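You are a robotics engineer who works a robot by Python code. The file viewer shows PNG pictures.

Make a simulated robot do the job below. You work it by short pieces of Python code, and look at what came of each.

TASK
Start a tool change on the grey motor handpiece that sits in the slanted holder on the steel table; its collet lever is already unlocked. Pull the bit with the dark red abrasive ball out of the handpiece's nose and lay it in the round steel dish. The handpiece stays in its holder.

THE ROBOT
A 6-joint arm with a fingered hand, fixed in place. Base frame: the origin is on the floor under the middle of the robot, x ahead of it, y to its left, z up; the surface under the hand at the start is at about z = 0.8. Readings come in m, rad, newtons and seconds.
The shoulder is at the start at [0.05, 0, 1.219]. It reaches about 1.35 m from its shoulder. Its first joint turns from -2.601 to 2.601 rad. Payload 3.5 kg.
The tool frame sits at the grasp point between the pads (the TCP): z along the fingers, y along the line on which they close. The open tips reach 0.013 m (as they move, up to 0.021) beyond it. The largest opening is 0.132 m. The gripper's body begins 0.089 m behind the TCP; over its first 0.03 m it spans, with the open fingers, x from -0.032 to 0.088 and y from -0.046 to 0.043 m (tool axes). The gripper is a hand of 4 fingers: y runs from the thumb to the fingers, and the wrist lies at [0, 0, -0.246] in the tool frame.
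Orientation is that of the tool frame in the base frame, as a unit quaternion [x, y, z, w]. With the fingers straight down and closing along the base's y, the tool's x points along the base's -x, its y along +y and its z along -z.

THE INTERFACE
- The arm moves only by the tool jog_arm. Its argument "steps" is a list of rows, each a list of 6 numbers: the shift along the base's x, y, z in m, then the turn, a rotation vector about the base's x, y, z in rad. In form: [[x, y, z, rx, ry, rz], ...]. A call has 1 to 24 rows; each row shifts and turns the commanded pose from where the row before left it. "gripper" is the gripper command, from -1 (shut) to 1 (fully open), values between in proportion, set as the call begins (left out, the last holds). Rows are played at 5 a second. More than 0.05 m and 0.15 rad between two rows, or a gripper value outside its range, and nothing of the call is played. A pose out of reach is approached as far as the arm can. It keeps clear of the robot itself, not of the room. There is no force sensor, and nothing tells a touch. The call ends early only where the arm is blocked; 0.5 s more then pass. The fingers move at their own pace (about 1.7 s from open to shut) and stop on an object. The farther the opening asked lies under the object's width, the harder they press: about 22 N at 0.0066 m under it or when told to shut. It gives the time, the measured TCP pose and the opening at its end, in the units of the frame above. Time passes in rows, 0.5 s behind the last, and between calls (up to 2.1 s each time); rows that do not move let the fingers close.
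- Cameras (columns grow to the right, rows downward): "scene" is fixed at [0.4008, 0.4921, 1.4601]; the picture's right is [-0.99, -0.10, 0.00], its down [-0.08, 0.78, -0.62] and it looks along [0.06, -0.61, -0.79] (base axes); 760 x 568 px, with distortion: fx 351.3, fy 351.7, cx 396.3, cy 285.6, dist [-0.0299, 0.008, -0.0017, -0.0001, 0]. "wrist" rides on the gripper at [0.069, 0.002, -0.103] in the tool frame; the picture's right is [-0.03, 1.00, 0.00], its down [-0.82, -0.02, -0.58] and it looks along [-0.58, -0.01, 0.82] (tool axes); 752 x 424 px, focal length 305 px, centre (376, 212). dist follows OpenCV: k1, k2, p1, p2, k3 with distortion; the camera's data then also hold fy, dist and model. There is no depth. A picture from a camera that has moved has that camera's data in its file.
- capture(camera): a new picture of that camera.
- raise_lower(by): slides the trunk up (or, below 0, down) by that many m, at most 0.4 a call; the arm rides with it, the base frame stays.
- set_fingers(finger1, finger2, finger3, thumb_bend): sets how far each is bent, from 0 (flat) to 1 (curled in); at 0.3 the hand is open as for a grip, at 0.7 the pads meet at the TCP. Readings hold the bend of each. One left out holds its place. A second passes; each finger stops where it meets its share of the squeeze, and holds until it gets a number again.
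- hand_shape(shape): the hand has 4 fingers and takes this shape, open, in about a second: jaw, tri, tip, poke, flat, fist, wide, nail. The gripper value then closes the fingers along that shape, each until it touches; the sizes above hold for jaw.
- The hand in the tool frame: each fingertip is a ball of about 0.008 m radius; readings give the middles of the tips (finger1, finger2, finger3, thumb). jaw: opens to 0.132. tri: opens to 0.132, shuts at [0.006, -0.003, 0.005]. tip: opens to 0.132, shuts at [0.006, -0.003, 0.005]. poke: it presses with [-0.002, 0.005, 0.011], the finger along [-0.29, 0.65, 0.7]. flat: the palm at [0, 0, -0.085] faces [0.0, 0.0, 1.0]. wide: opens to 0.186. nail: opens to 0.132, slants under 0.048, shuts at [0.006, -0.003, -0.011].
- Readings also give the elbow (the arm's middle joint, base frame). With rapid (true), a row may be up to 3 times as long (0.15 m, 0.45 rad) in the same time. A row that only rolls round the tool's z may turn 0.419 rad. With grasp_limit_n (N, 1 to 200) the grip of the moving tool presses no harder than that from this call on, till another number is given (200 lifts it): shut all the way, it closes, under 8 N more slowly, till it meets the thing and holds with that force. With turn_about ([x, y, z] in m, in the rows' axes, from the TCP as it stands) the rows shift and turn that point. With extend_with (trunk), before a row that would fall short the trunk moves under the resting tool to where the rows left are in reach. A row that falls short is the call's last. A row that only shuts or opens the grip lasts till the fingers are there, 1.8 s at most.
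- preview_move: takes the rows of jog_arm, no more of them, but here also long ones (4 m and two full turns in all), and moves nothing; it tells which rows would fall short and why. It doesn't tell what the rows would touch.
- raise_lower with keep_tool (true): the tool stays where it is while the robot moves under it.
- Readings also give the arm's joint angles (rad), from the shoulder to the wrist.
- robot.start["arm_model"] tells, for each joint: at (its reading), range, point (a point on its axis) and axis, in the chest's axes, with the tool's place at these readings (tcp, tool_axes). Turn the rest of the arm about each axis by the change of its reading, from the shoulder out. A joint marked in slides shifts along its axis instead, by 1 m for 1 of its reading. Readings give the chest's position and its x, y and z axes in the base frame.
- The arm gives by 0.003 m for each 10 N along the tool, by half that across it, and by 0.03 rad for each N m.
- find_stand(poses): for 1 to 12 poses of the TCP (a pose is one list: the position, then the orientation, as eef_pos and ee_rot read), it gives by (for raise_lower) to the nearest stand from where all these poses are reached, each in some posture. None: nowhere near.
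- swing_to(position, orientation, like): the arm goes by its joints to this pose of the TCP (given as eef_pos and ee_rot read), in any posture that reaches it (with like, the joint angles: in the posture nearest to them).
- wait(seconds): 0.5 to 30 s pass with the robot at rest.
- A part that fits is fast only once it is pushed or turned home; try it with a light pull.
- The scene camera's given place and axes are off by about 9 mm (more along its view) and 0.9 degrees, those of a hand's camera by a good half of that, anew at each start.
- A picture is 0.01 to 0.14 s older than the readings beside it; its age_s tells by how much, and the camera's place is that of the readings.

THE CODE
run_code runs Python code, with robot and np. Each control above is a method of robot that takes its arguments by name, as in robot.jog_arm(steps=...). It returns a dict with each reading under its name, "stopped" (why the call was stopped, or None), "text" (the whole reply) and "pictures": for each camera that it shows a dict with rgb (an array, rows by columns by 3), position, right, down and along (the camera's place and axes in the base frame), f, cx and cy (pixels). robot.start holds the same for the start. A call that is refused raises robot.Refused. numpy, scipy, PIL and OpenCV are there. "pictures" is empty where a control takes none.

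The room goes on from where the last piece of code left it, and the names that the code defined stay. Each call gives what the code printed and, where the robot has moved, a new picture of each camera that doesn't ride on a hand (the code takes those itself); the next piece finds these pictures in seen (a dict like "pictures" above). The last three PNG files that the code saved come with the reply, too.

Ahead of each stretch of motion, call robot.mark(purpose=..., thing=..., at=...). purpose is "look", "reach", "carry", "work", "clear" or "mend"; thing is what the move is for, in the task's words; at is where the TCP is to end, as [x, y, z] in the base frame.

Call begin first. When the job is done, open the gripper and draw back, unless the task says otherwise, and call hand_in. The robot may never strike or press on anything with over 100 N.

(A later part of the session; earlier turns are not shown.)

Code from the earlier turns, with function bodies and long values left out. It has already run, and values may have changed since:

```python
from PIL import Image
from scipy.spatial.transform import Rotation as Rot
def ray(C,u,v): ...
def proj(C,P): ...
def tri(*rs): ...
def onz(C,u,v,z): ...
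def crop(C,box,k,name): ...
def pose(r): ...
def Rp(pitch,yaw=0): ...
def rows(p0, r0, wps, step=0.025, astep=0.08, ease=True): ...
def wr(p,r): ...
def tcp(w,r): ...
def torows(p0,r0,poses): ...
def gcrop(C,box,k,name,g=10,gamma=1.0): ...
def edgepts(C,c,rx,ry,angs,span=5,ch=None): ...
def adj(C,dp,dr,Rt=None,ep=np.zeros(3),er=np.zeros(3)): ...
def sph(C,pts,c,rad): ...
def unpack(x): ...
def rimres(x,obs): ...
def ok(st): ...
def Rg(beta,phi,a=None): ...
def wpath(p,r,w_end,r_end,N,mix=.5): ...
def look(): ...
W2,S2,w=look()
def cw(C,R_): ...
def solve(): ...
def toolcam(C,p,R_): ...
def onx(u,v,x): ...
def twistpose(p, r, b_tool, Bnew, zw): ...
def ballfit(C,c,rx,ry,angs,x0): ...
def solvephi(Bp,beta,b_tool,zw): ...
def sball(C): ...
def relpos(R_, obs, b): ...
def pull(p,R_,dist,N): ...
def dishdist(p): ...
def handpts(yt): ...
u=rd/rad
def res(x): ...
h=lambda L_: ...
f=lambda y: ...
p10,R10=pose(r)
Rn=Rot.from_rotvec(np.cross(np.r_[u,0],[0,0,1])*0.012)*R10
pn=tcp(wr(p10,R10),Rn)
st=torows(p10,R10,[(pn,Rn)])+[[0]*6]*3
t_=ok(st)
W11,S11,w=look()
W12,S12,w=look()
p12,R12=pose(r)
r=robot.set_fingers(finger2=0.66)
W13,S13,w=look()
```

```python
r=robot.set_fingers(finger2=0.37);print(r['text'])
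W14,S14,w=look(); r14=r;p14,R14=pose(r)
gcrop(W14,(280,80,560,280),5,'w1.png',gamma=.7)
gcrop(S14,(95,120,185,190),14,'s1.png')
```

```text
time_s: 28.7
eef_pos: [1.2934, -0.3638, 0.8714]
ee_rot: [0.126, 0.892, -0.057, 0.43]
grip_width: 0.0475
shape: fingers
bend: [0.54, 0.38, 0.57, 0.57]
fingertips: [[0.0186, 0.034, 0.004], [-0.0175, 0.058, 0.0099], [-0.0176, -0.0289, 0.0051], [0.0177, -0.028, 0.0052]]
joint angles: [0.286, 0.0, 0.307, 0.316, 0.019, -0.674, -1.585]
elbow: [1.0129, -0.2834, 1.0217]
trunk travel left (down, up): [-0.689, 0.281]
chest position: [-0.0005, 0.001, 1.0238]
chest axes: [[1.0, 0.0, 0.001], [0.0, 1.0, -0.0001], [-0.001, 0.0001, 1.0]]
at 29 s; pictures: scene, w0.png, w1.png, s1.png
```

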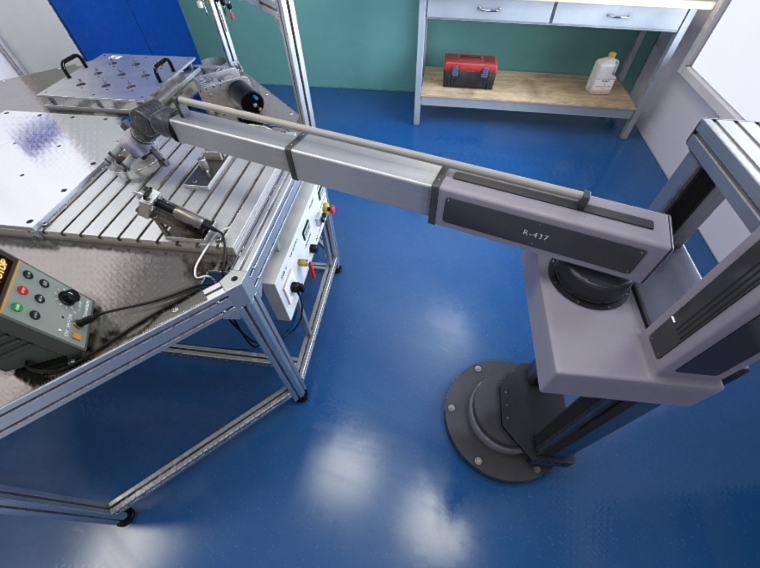

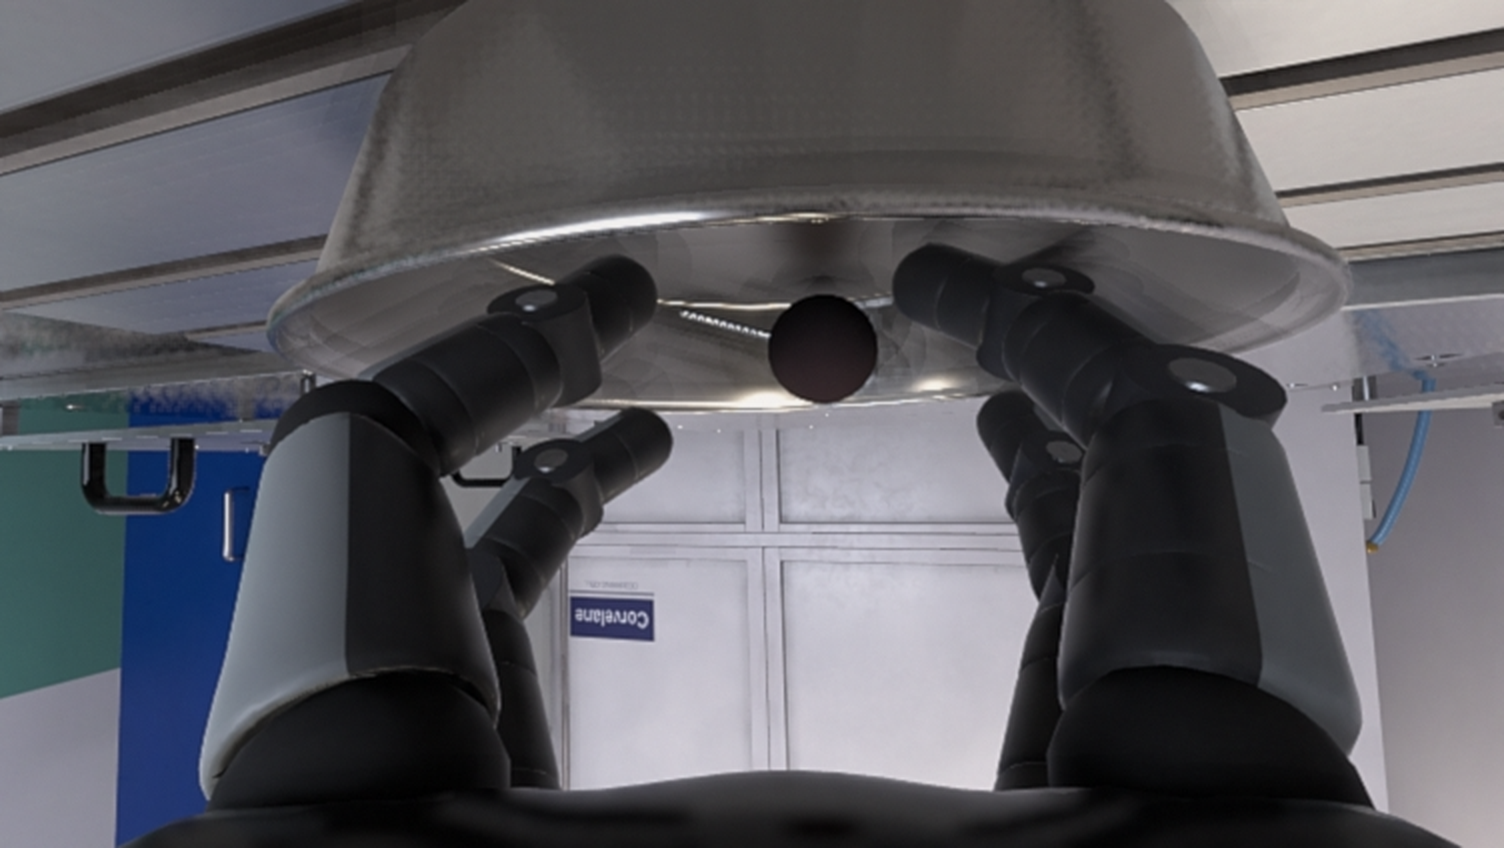

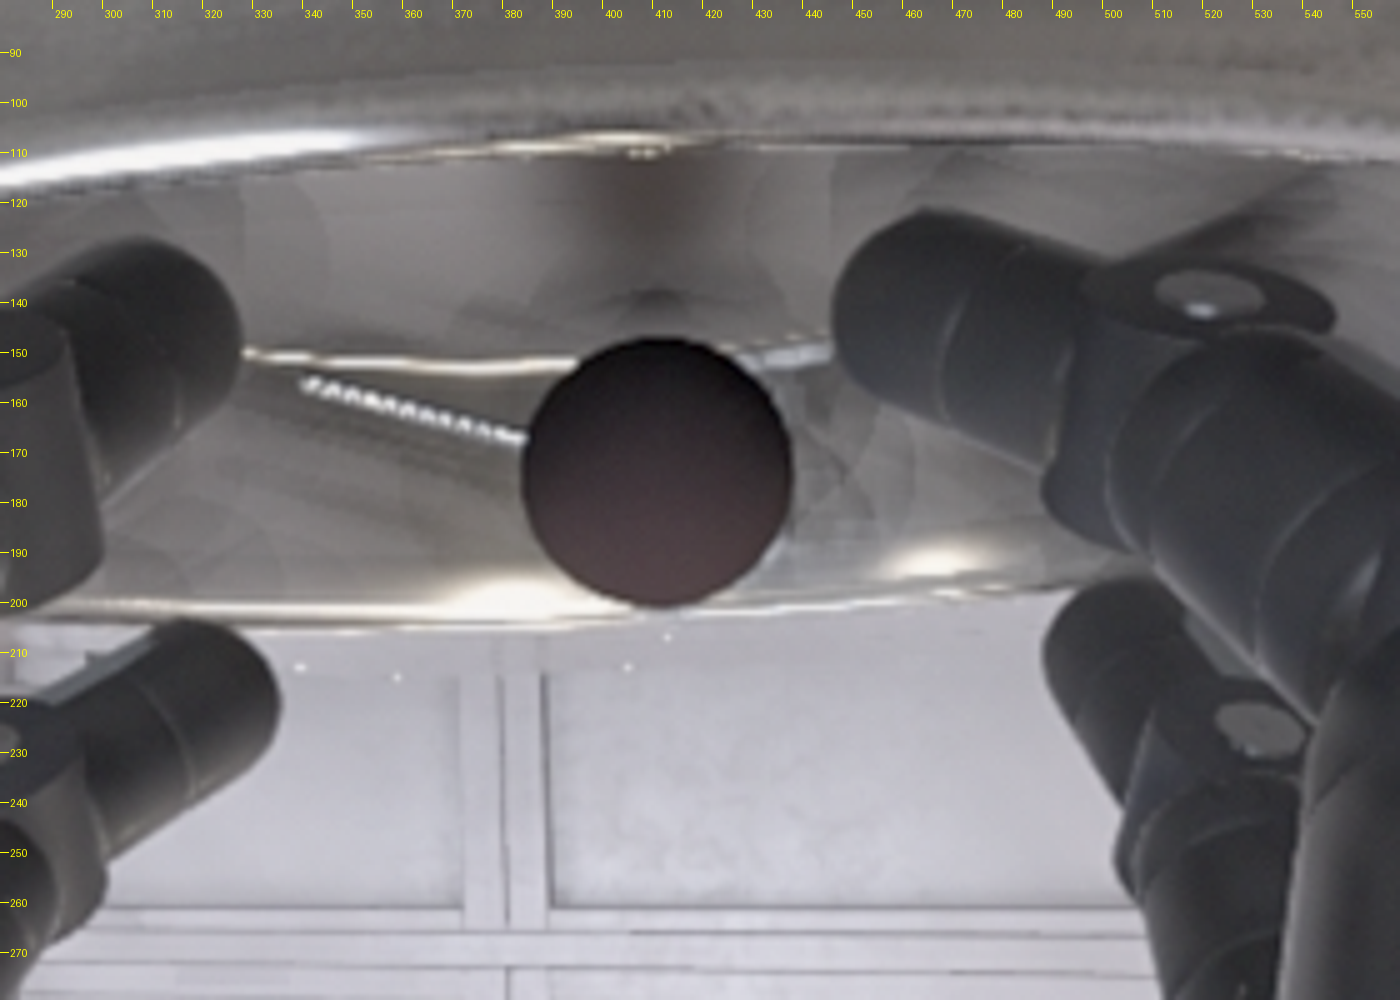

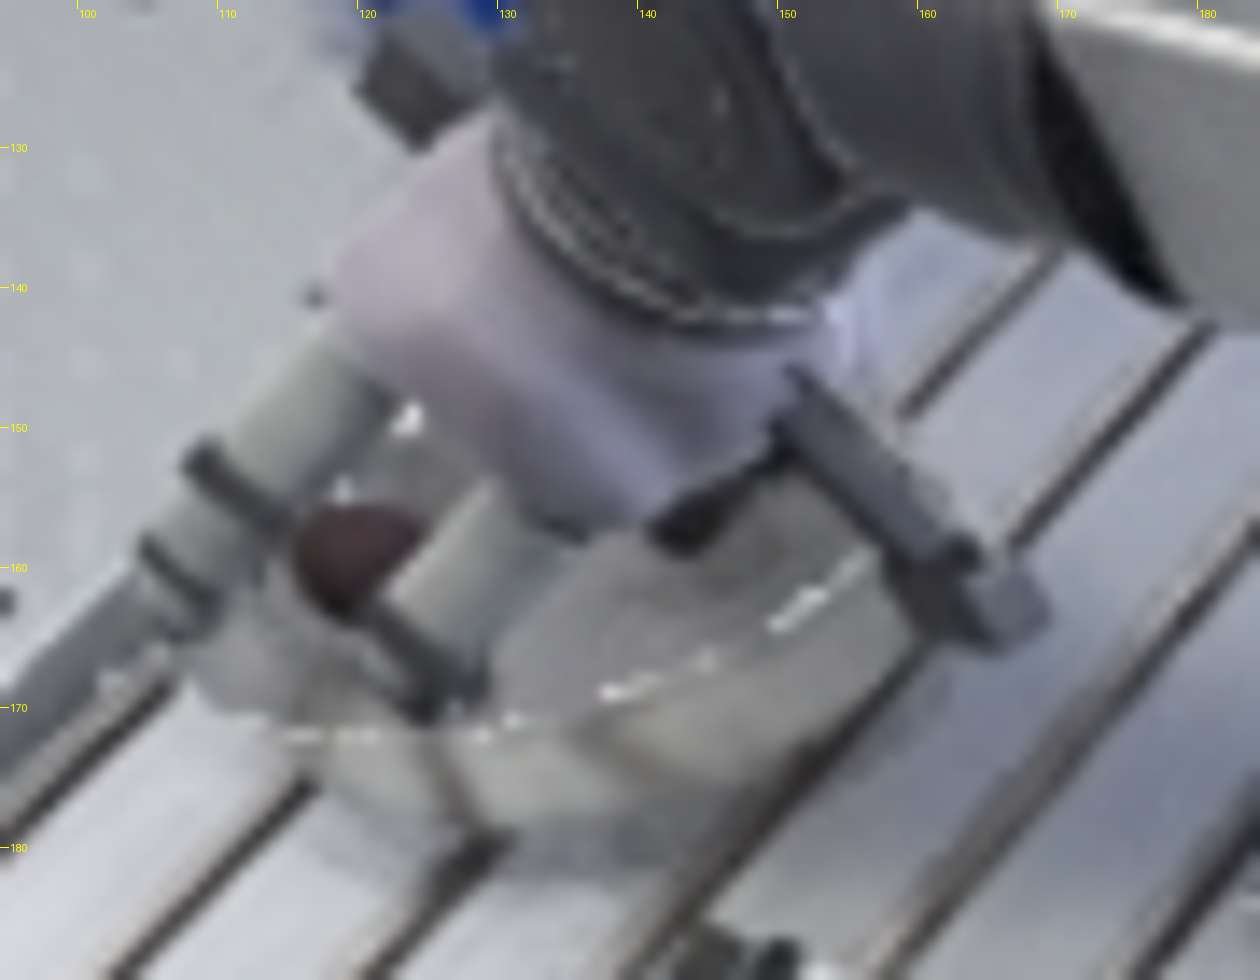

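```python
robot.mark(purpose='clear',thing='round steel dish',at=[float(p14[0]-0.1*u[0]),float(p14[1]-0.1*u[1]),float(p14[2]+0.14)])
r=robot.raise_lower(by=0.14);p15,R15=pose(r);print(r['eef_pos'],r['stopped'])
ps=wpath(p15,R15,wr(p15,R15)[:2]-0.1*u,R15,5,mix=.7);st=torows(p15,R15,ps);t_=ok(st);print(t_)
assert t_.startswith('every')
r=robot.jog_arm(steps=st,gripper=1);print(r['text'])
W16,S16,w=look()
gcrop(S16,(95,125,235,245),9,'s1.png')
print(np.abs(S16['rgb'][186:245,135:230].astype(float)-S2['rgb'][186:245,135:230]).mean())
```

```text
[1.2937, -0.3627, 1.0076] None
every row is in reach
time_s: 32.3
eef_pos: [1.1962, -0.3343, 1.0102]
ee_rot: [0.124, 0.893, -0.06, 0.428]
grip_width: 0.1314
shape: jaw
bend: [0.3, 0.3, 0.3, 0.3]
fingertips: [[0.0187, 0.0739, 0.0052], [-0.0183, 0.0742, 0.0059], [-0.0187, -0.0736, 0.0055], [0.0198, -0.0736, 0.0047]]
joint angles: [0.284, 0.0, 0.257, 0.265, 0.01, -0.675, -1.585]
elbow: [0.9163, -0.2549, 1.164]
joints allow a turn about the tool's z of: [4.538, -1.396]
trunk travel left (down, up): [-0.829, 0.141]
chest position: [0.0003, 0.0001, 1.1641]
chest axes: [[1.0, 0.0, 0.0], [0.0, 1.0, 0.0], [0.0, 0.0, 1.0]]
7.662444246208742
at 32 s; pictures: scene, w0.png, s1.png
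```

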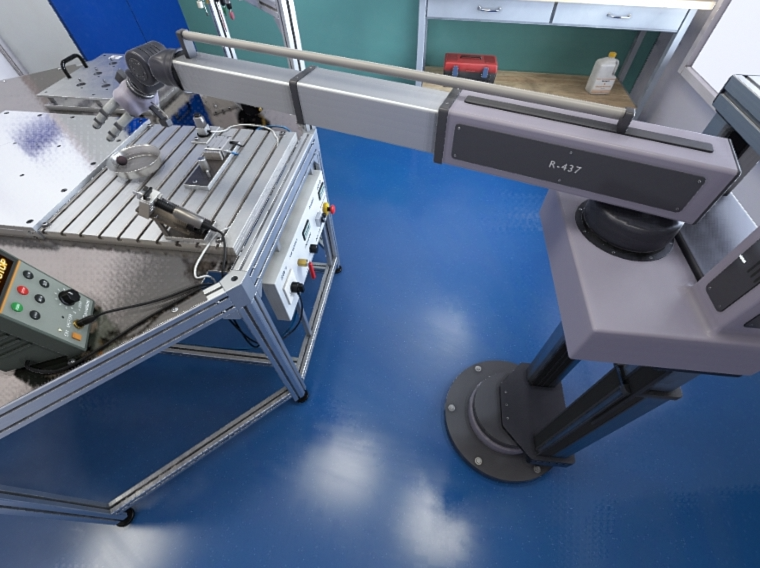

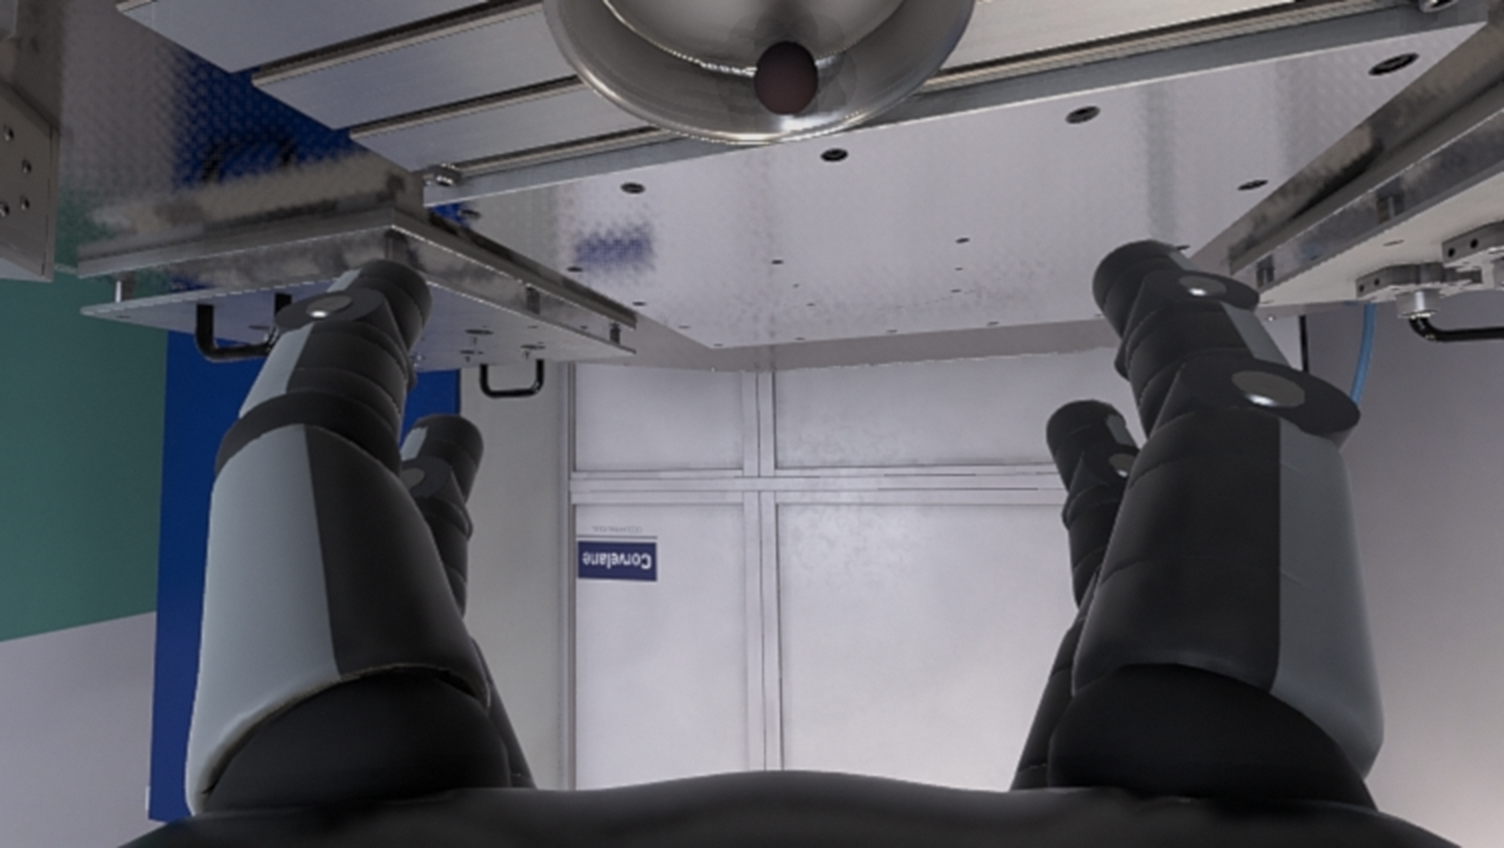

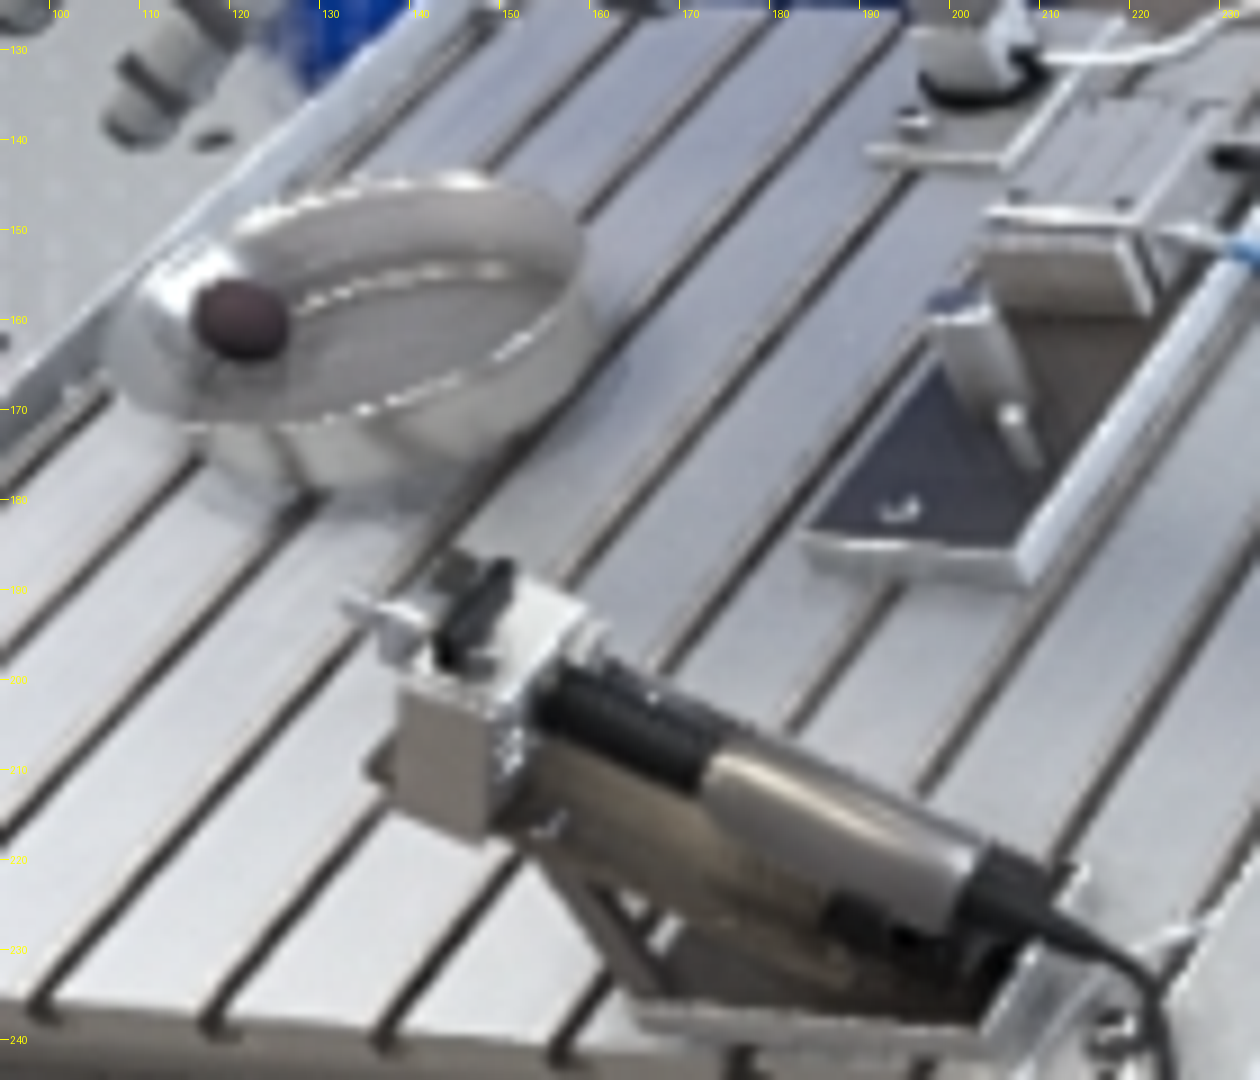

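```python
robot.wait(seconds=1.5)
Wc=robot.capture(camera='wrist')['pictures']['wrist']
a=gcrop(W16,(310,0,450,80),8,None,gamma=.7);b=gcrop(Wc,(310,0,450,80),8,None,gamma=.7)
im=Image.new('RGB',(1120,1280));im.paste(a,(0,0));im.paste(b,(0,640));im.save('w1.png')
```

```text
at 34 s; pictures: scene, w1.png
```

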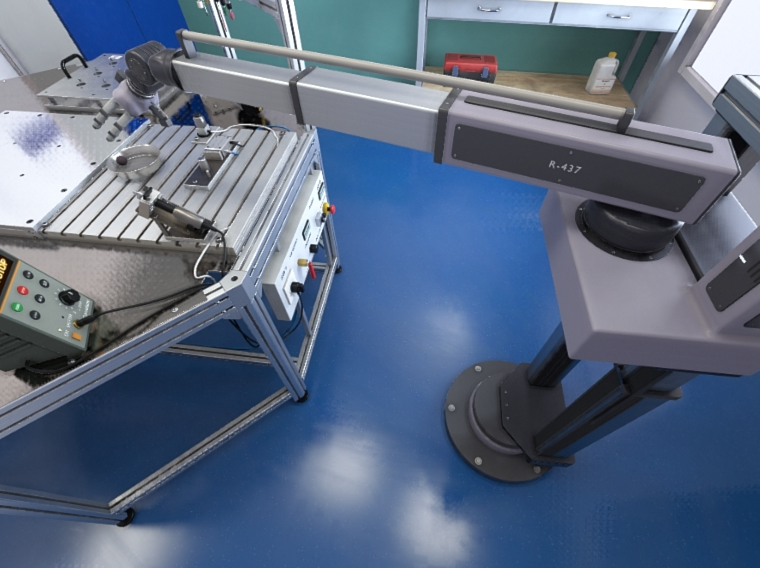

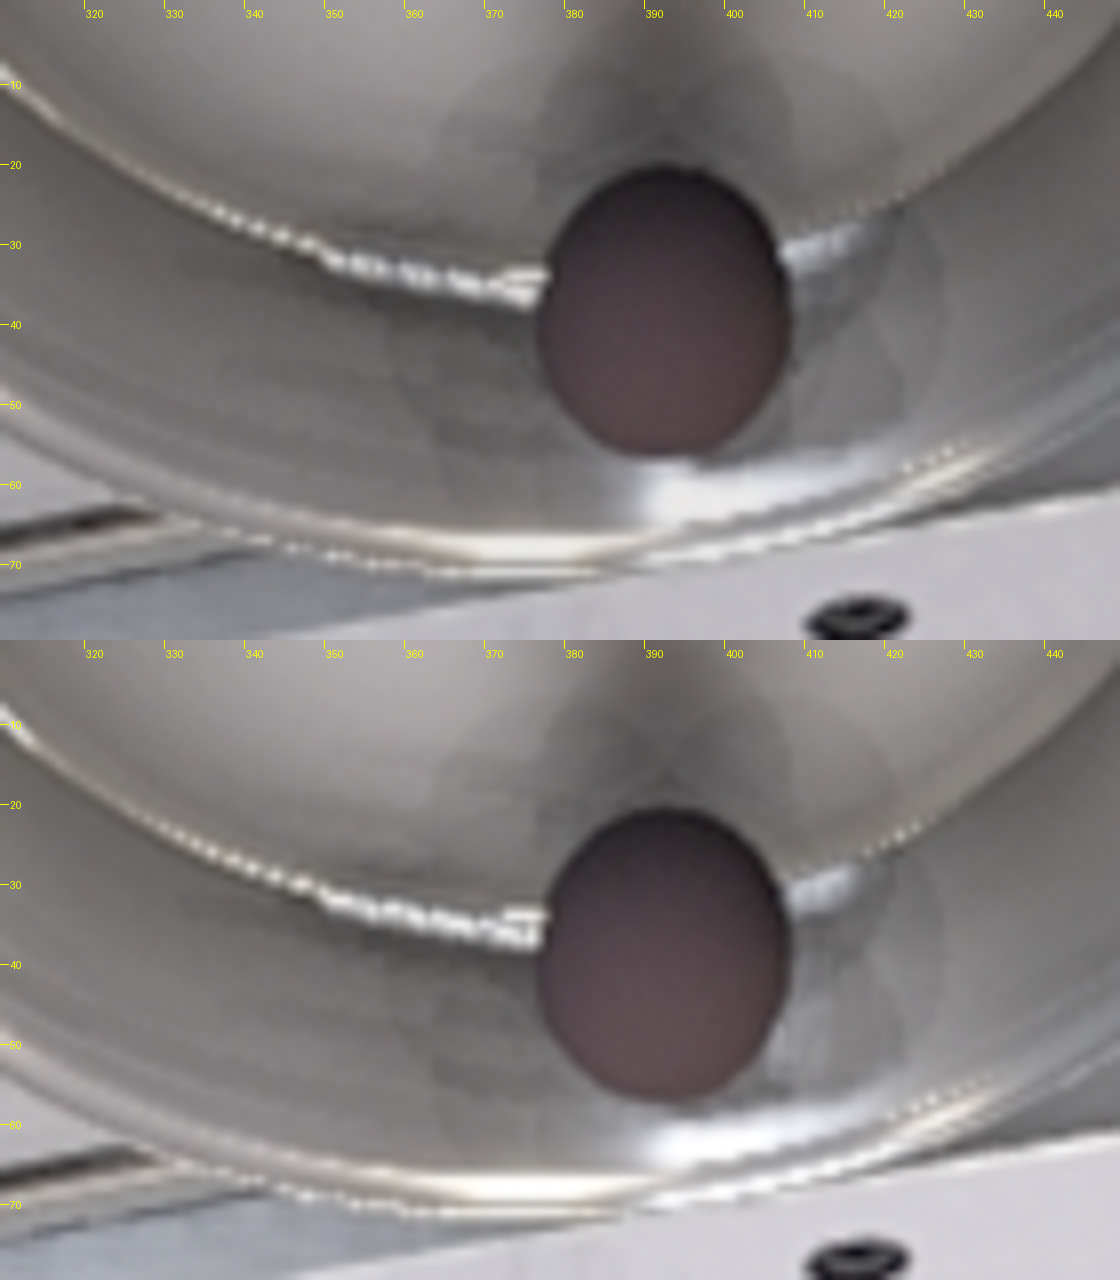

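Request:
hand_in()

```text
Handed in.
```

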